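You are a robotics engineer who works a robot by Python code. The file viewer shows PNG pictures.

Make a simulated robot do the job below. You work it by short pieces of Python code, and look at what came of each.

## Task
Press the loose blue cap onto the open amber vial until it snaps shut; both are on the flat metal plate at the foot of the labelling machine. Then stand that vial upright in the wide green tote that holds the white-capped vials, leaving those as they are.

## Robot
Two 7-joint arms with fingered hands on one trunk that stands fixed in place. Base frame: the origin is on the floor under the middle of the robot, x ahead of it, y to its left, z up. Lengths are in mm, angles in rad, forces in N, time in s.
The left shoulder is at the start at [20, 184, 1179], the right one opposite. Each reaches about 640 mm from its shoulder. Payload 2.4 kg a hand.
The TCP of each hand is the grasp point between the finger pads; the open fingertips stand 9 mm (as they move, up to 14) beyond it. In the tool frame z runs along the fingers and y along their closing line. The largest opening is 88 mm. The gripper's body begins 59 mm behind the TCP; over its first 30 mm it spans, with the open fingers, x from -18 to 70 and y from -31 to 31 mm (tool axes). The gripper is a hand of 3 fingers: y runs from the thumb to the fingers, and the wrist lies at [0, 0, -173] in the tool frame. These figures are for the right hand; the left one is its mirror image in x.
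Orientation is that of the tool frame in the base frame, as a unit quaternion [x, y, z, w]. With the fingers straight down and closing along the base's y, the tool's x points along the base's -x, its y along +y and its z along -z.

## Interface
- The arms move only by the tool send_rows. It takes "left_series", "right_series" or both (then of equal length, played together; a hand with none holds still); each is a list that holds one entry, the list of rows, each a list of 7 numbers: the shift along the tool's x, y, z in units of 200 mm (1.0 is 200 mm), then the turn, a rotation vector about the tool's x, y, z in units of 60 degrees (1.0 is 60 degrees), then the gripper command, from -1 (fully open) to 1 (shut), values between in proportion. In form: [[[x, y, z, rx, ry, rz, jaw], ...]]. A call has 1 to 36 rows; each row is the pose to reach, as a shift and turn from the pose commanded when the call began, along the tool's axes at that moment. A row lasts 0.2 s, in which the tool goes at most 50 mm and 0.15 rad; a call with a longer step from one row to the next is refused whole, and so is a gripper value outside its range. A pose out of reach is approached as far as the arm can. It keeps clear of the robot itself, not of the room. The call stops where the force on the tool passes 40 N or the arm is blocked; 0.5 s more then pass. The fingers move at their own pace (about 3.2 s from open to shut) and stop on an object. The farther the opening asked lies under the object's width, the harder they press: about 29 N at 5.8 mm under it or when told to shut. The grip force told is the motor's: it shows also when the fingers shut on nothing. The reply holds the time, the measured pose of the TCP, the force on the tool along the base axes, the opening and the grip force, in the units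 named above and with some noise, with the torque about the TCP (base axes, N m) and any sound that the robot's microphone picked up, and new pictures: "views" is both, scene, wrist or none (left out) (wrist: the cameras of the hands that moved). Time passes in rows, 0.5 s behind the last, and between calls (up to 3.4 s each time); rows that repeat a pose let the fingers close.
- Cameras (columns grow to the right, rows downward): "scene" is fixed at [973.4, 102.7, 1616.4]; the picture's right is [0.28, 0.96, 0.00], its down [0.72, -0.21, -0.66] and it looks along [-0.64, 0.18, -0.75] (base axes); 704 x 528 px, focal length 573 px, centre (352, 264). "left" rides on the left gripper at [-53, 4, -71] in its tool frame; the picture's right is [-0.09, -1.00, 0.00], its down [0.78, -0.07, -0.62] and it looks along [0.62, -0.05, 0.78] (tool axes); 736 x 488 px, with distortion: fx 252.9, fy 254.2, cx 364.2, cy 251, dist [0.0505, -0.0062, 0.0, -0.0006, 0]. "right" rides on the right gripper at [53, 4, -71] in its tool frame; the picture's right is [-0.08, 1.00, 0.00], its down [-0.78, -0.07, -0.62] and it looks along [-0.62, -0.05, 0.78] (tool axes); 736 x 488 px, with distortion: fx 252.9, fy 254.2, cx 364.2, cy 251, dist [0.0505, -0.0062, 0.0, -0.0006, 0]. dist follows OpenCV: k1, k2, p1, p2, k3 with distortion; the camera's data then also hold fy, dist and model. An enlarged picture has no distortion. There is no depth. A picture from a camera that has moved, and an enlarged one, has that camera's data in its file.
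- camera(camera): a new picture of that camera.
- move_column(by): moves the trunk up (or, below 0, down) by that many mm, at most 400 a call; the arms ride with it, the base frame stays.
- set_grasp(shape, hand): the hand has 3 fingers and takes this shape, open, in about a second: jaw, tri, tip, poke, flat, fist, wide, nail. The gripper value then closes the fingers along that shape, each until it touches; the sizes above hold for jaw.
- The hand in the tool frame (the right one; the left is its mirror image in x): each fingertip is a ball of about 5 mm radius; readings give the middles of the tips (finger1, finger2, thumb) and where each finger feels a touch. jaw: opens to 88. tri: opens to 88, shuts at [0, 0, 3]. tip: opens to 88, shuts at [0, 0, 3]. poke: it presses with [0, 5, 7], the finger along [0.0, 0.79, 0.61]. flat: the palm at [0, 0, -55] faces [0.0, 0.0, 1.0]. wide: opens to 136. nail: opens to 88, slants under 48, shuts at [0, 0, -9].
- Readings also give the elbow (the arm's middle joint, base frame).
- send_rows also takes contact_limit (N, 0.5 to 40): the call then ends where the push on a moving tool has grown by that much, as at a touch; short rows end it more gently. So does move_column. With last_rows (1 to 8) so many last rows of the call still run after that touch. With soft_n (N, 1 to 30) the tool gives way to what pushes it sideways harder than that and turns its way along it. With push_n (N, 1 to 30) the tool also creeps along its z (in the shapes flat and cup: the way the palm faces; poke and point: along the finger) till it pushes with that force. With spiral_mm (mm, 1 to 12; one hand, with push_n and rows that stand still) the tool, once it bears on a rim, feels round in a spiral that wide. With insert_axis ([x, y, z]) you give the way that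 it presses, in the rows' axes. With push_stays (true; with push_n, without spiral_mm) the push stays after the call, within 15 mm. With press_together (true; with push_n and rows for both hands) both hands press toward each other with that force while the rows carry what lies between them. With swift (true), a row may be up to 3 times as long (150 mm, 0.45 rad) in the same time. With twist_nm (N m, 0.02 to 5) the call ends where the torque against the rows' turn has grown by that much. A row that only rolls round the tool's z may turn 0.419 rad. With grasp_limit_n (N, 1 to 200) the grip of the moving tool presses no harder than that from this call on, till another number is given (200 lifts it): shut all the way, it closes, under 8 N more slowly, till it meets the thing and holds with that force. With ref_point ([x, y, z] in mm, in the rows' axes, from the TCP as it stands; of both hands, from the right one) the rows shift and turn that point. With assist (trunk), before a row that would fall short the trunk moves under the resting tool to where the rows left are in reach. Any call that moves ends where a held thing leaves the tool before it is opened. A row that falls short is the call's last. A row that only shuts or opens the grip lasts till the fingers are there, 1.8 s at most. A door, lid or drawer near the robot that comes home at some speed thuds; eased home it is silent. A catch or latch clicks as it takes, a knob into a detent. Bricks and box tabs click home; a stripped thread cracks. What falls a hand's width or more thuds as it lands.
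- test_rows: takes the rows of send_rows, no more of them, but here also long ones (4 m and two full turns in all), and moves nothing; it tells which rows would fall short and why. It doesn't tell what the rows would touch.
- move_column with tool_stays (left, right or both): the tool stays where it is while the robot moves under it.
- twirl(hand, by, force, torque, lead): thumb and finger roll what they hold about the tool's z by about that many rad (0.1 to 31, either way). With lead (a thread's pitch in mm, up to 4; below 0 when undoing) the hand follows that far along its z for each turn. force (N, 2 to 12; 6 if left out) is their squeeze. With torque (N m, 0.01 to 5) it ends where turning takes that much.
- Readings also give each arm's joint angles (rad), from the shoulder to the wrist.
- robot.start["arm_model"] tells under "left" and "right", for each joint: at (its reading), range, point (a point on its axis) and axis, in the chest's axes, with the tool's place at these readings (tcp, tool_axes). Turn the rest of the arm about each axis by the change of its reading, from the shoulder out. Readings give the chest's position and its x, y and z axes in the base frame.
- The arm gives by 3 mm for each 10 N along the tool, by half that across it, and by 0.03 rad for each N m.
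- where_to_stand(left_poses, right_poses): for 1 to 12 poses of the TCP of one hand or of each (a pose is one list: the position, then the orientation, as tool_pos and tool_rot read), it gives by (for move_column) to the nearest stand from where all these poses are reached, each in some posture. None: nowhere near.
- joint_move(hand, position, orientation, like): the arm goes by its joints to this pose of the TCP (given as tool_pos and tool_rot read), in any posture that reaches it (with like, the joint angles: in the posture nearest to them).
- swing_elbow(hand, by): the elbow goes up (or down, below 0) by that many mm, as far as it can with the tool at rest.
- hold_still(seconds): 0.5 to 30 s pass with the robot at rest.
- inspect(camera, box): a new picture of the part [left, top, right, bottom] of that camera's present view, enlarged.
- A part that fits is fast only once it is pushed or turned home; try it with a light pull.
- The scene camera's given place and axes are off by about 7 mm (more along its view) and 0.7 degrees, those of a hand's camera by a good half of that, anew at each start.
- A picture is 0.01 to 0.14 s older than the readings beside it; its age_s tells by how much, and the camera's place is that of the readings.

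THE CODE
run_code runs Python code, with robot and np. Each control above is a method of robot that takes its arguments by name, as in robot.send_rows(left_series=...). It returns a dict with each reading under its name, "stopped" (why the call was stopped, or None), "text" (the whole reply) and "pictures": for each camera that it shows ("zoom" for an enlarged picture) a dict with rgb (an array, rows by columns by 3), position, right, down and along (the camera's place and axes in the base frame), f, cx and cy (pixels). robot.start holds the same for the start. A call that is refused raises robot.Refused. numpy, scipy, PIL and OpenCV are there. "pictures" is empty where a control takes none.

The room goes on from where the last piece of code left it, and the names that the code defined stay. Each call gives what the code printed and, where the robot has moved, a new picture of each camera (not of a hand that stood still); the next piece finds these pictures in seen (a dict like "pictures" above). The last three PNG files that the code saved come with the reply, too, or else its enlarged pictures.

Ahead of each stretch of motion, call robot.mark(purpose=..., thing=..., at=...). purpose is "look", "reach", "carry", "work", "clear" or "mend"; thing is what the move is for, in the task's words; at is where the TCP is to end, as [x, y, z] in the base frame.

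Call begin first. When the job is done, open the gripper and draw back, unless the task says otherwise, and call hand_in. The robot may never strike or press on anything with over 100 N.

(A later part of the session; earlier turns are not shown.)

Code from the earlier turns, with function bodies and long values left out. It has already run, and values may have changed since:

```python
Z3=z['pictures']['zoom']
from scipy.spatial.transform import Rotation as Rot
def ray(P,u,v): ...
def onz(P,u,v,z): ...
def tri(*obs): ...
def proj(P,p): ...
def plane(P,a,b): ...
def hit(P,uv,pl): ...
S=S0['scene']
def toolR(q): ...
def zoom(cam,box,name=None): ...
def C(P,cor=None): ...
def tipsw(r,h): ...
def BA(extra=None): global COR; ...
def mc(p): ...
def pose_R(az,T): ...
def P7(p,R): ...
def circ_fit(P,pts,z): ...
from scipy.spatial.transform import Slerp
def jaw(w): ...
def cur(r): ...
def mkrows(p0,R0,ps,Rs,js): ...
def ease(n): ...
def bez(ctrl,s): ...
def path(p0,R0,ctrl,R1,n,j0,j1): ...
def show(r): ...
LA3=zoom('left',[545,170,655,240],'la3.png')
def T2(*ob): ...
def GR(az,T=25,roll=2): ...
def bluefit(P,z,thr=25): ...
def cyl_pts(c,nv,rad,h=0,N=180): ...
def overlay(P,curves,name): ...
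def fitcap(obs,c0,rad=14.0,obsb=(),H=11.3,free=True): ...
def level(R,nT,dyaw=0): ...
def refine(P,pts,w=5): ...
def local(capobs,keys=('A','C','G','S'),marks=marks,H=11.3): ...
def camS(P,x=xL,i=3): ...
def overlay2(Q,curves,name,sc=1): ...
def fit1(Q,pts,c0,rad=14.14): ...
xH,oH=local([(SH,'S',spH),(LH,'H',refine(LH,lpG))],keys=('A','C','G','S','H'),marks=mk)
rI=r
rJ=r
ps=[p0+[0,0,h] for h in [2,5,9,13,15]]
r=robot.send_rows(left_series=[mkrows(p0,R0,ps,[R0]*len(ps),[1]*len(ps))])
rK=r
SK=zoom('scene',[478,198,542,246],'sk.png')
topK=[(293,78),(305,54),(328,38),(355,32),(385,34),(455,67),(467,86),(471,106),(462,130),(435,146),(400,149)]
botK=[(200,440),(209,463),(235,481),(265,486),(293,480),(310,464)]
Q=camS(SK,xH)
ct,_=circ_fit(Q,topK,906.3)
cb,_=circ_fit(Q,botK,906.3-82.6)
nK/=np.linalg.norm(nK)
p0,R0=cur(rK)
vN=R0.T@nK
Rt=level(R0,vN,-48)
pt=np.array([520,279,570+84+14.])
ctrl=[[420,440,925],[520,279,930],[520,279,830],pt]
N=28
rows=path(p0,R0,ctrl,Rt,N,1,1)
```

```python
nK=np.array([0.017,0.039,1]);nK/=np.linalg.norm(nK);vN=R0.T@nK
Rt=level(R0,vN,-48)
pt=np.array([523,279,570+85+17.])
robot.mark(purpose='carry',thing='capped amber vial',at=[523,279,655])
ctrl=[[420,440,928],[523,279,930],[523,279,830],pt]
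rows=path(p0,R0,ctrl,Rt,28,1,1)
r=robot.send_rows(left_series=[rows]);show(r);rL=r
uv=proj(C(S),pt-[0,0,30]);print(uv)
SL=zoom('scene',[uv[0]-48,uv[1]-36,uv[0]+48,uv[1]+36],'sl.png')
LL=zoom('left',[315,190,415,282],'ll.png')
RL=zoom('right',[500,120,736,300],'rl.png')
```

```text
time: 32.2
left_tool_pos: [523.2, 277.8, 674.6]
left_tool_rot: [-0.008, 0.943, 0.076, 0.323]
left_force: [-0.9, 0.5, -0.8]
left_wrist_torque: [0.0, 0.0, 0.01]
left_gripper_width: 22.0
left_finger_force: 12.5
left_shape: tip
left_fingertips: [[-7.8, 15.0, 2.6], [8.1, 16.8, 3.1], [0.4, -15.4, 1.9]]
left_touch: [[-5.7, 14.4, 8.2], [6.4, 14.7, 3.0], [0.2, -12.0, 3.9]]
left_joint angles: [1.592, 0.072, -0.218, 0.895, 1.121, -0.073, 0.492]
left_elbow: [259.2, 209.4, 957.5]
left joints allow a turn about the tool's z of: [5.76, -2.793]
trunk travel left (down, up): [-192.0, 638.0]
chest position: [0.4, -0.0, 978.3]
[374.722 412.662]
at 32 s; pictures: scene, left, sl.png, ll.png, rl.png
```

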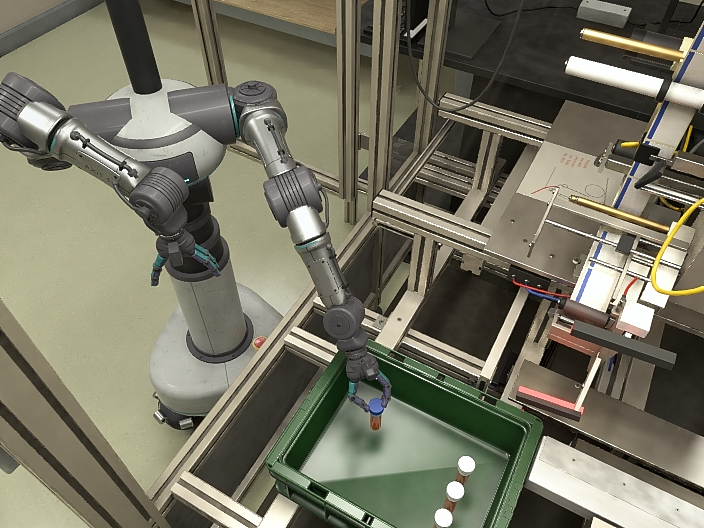

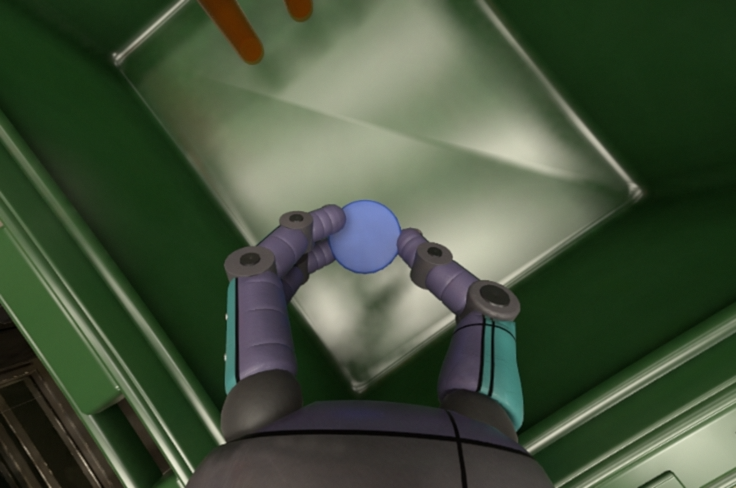

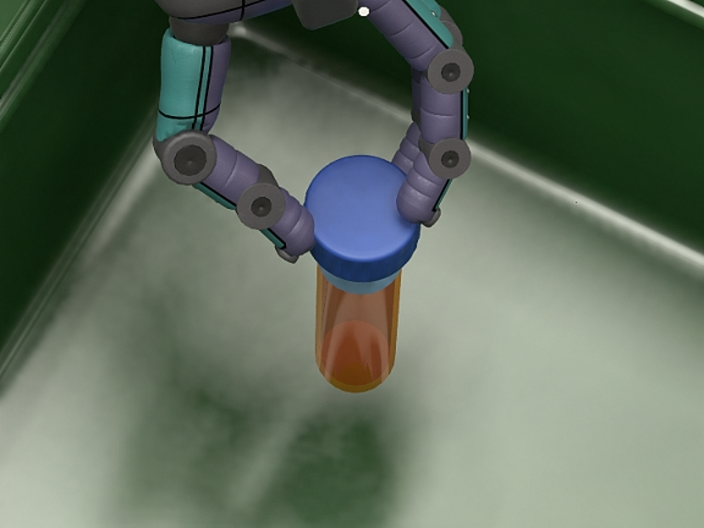

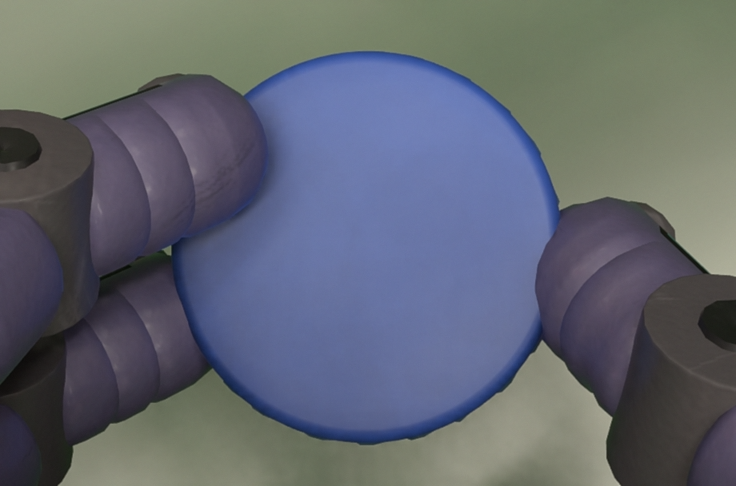

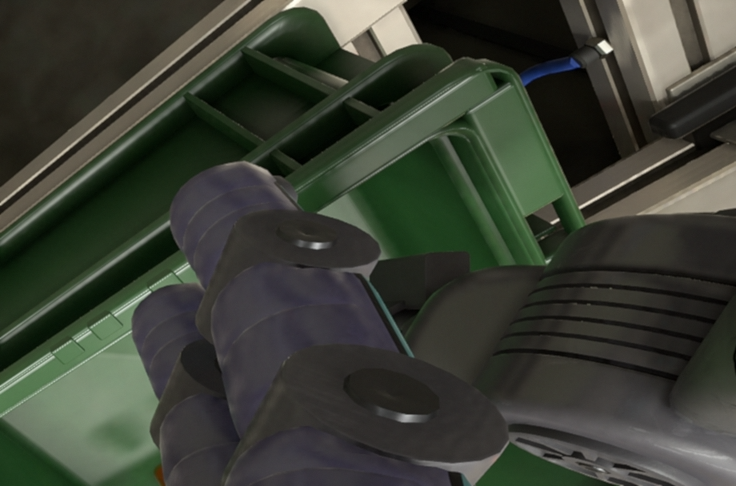

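```python
a_=onz(C(SL),362,208,674);b_=onz(C(SL),356,356,674-84);print(a_,b_,np.degrees((a_-b_)[:2]/84))
LL2=zoom('left',[180,0,330,90],'ll2.png')
P=seen['left'];P['cam']='left'
print(T2((P,251,52),(LA3,114,186)),T2((P,301,9),(LA3,238,237)),T2((P,358,388),(Z3,229,182)),T2((P,117,60),(Z3,583,360)))
```

```text
[525.202 280.189 674.   ] [524.575 282.135 590.   ] [ 0.428 -1.327]
(array([662.5, 399.9, 569.7]), array([-335.,  129.,  570.]), [0.4, 0.4]) (array([698.8, 364. , 568.5]), array([-386.,  129.,  569.]), [0.6, 0.6]) (array([416.5, 278.2, 577. ]), array([-248., -131.,  577.]), [0.6, 0.6]) (array([642.4, 505.7, 573.7]), array([-246.,  190.,  574.]), [0.2, 0.2])
at 32 s; pictures: ll2.png
```

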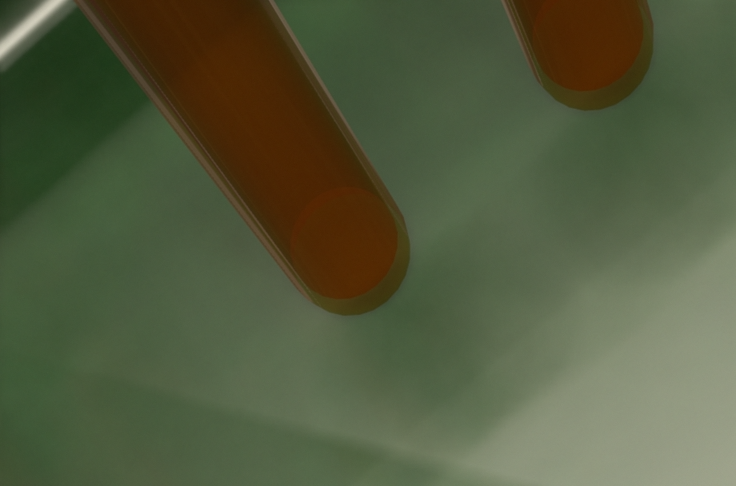

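```python
p0,R0=cur(rL)
nn=np.array([0.005,-0.018,1]);nn/=np.linalg.norm(nn);R1_=level(R0,R0.T@nn)
hs=[3,7.5,12,15,17,18.5,19.7,20.8,21.9,23,24.1,25.2,26.3,27.4]
Rs=Slerp([0,1],Rot.from_matrix([R0,R1_]))(np.clip(np.array(hs)/15,0,1)).as_matrix()
r=robot.send_rows(left_series=[mkrows(p0,R0,[p0-[0,0,h] for h in hs],Rs,[1]*len(hs))],contact_limit=2);show(r);rM=r
SM=zoom('scene',[uv[0]-48,uv[1]-36,uv[0]+48,uv[1]+36],'sm.png')
```

```text
time: 34.4
left_tool_pos: [523.2, 278.3, 655.6]
left_tool_rot: [-0.013, 0.943, 0.068, 0.324]
left_force: [-0.4, 1.2, 3.2]
left_wrist_torque: [-0.01, -0.01, 0.04]
left_gripper_width: 22.5
left_finger_force: 14.9
left_shape: tip
left_fingertips: [[-7.8, 15.0, 2.6], [8.1, 16.8, 3.1], [0.4, -15.4, 1.9]]
left_touch: [[-5.1, 14.0, 7.9], [6.8, 14.9, 3.3], [-0.2, -12.4, 1.5]]
left_joint angles: [1.499, 0.072, -0.251, 0.784, 1.133, -0.108, 0.538]
left_elbow: [260.1, 208.5, 935.4]
left joints allow a turn about the tool's z of: [5.585, -2.618]
trunk travel left (down, up): [-192.0, 638.0]
chest position: [0.3, -0.0, 978.3]
stopped in row 9 (left hand): the force on the tool changed by as much as was asked; the commanded pose now lies on the row's line, as far along as the tool got
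at 34 s; pictures: scene, left, sm.png
```

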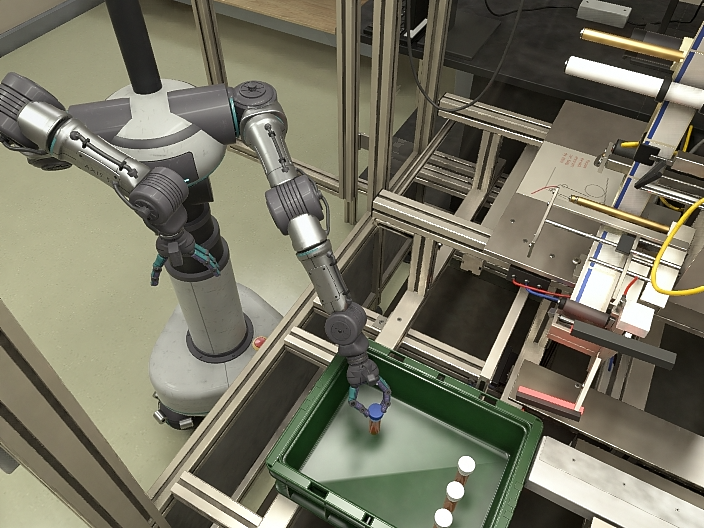

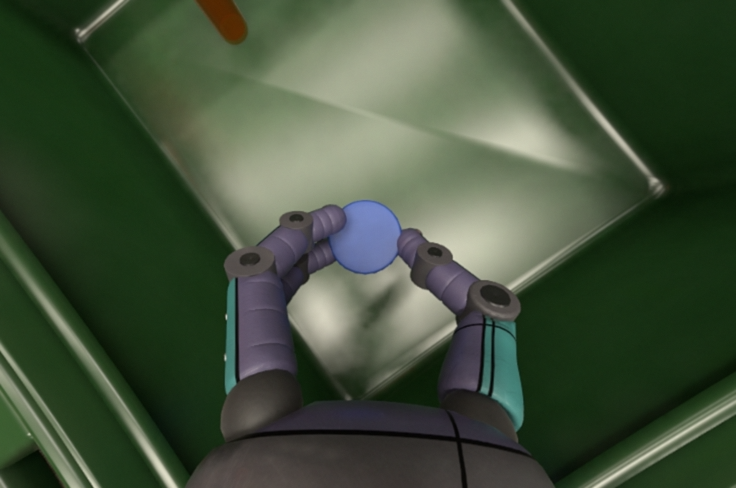

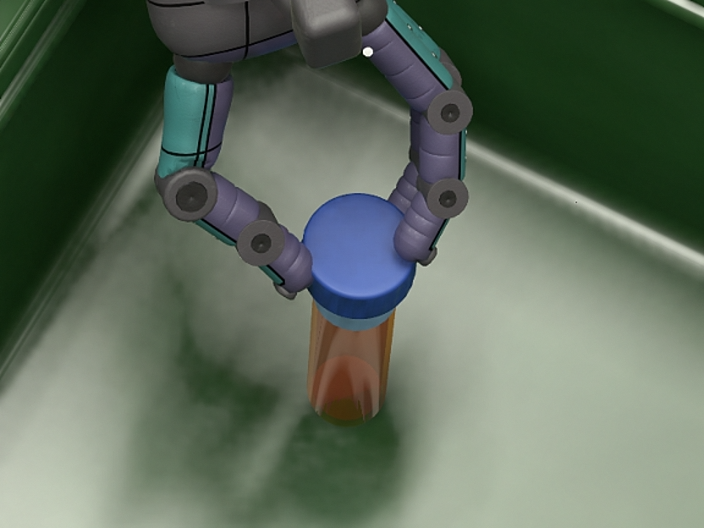

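```python
robot.mark(purpose='clear',thing='capped amber vial',at=[430,262,830])
p0,R0=cur(rM)
hs=[1.2,1.6,2,2.5,3,3.5,4];ws=[0,22,25.5,29,33,38,44]
r=robot.send_rows(left_series=[mkrows(p0,R0,[p0+[0,0,h] for h in hs],[R0]*7,[jaw(w) for w in ws])]);show(r);rN=r
SN=zoom('scene',[uv[0]-48,uv[1]-36,uv[0]+48,uv[1]+36],'sn.png')
```

```text
time: 37.2
left_tool_pos: [523.6, 278.3, 659.5]
left_tool_rot: [-0.013, 0.943, 0.067, 0.325]
left_force: [-1.2, 0.5, -0.6]
left_wrist_torque: [0.01, -0.02, 0.03]
left_gripper_width: 43.7
left_finger_force: 0.1
left_shape: tip
left_fingertips: [[-8.1, 26.8, 3.0], [8.7, 26.9, 2.6], [0.9, -28.0, 2.1]]
left_joint angles: [1.524, 0.082, -0.222, 0.813, 1.131, -0.096, 0.506]
left_elbow: [255.7, 209.5, 940.5]
left joints allow a turn about the tool's z of: [5.585, -2.618]
trunk travel left (down, up): [-192.0, 638.0]
chest position: [0.4, 0.1, 978.3]
at 37 s; pictures: scene, left, sn.png
```

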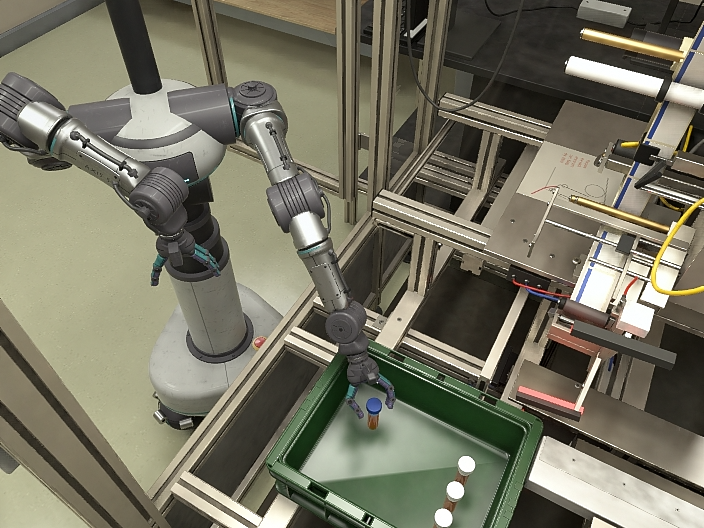

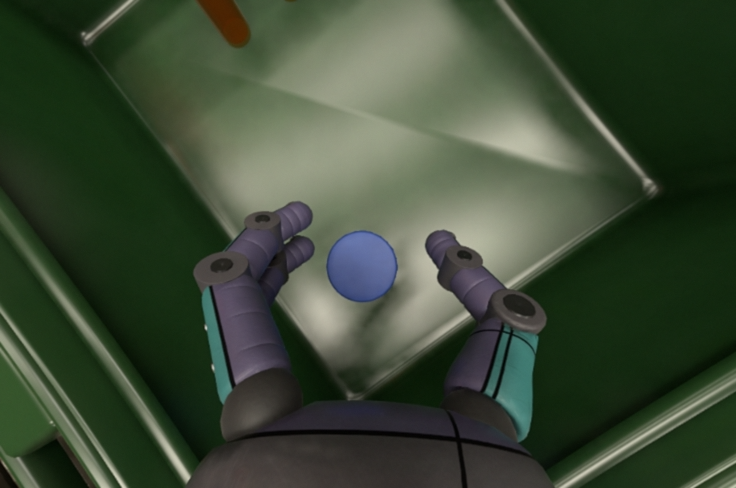

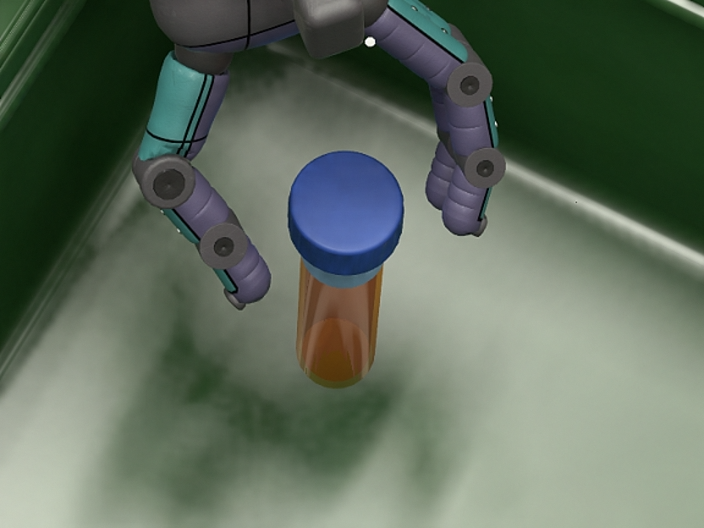

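```python
p0,R0=cur(rN)
rows=path(p0,R0,[p0+[0,0,70],p0+[-25,-5,130],[430,262,830]],R0,11,jaw(44),-1)
r=robot.send_rows(left_series=[rows]);show(r);rO=r
SO=zoom('scene',[uv[0]-36,uv[1]-27,uv[0]+36,uv[1]+27],'so.png')
SO2=zoom('scene',[260,310,560,528],'so2.png')
P=zoom('left',[0,0,736,488]);q=proj(C(P),[514,278,615]);print(q)
LO=zoom('left',[q[0]-60,q[1]-40,q[0]+60,q[1]+40],'lo.png')
```

```text
time: 39.9
left_tool_pos: [429.4, 263.4, 828.5]
left_tool_rot: [-0.013, 0.943, 0.067, 0.325]
left_force: [-0.3, 0.4, -0.1]
left_wrist_torque: [-0.01, 0.0, -0.01]
left_gripper_width: 86.6
left_finger_force: 0.1
left_shape: tip
left_fingertips: [[-7.3, 49.1, 3.1], [8.0, 48.9, 3.6], [0.3, -48.7, 3.0]]
left_joint angles: [2.452, 0.319, 0.019, 1.913, 0.901, 0.278, 0.354]
left_elbow: [184.8, 259.6, 1137.4]
left joints allow a turn about the tool's z of: [5.934, -3.491]
trunk travel left (down, up): [-192.0, 638.0]
chest position: [0.4, 0.1, 978.3]
[373.688 174.426]
at 40 s; pictures: scene, left, so.png, so2.png, lo.png
```

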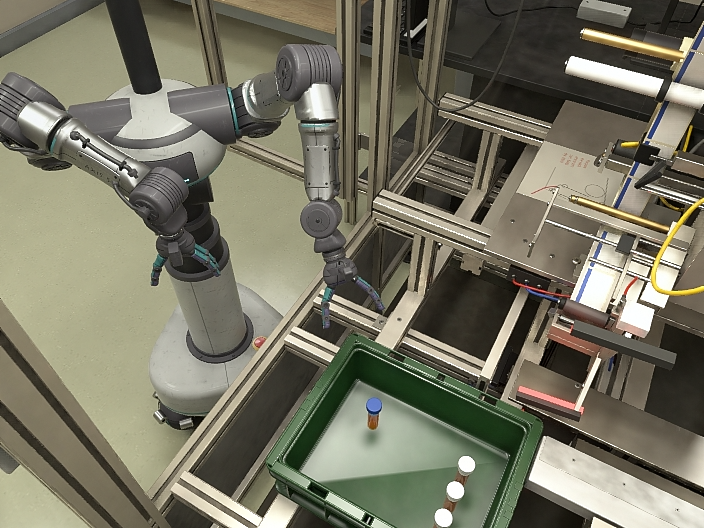

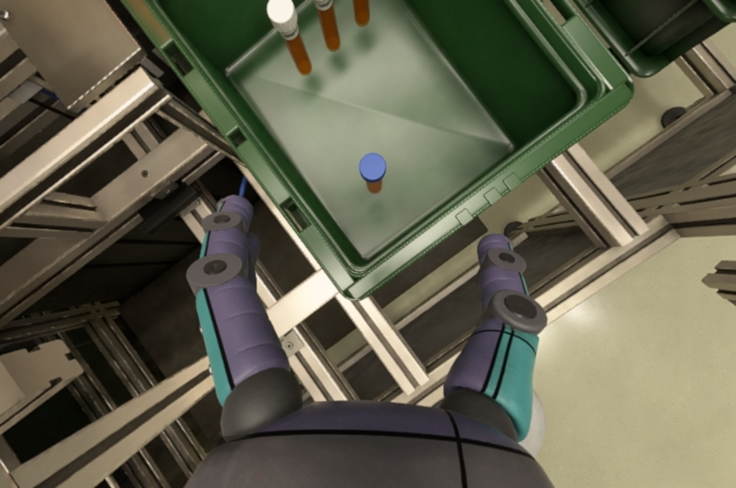

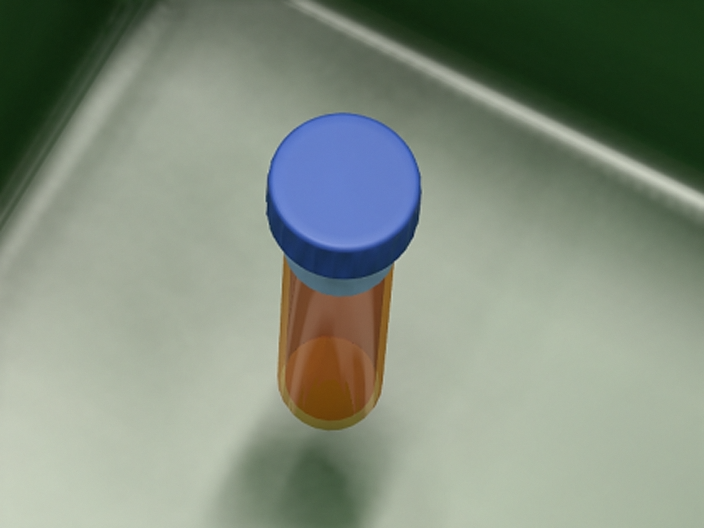

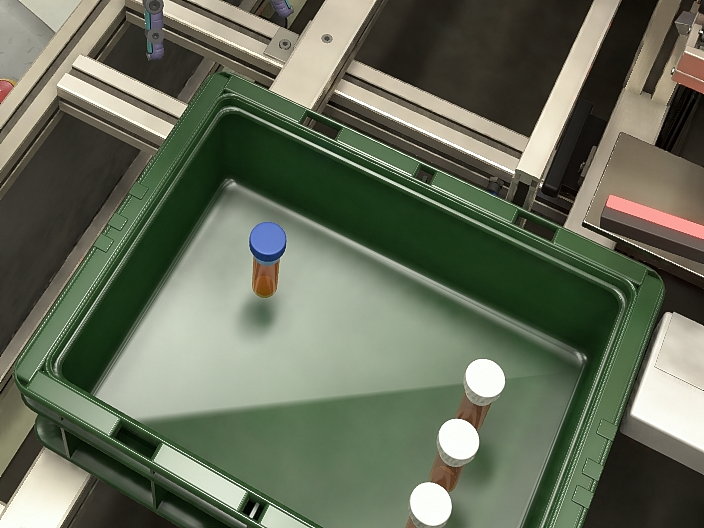

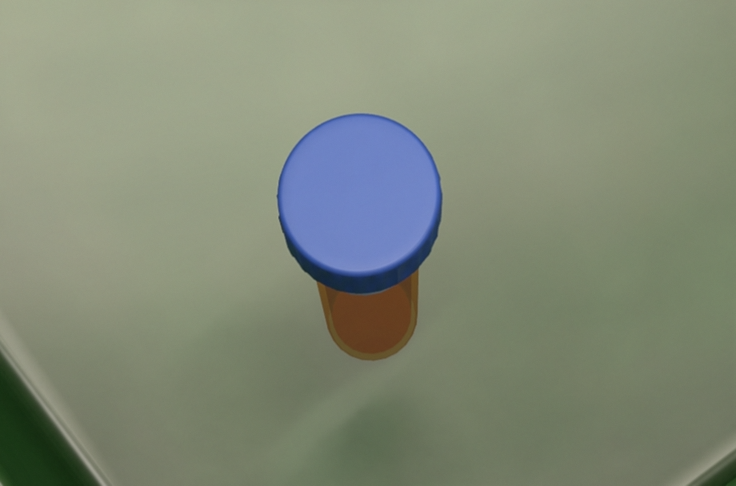

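```python
print(T2((SO,344,181),(LO,360,194)),T2((SO,330,384),(LO,372,315)))
print(np.abs(SO2['rgb'][340:,400:520].astype(int)-Z3['rgb'][340:,400:520]).mean())
```

```text
(array([514.3, 279. , 657. ]), array([-316.,  -61.,  657.]), [1.0, 1.0]) (array([515. , 279.1, 573.1]), array([-316.,  -61.,  573.]), [1.0, 1.0])
0.8324024822695035
at 40 s; pictures: none, as the robot has not moved
```

Request:
hand_in()

```text
Handed in.
```

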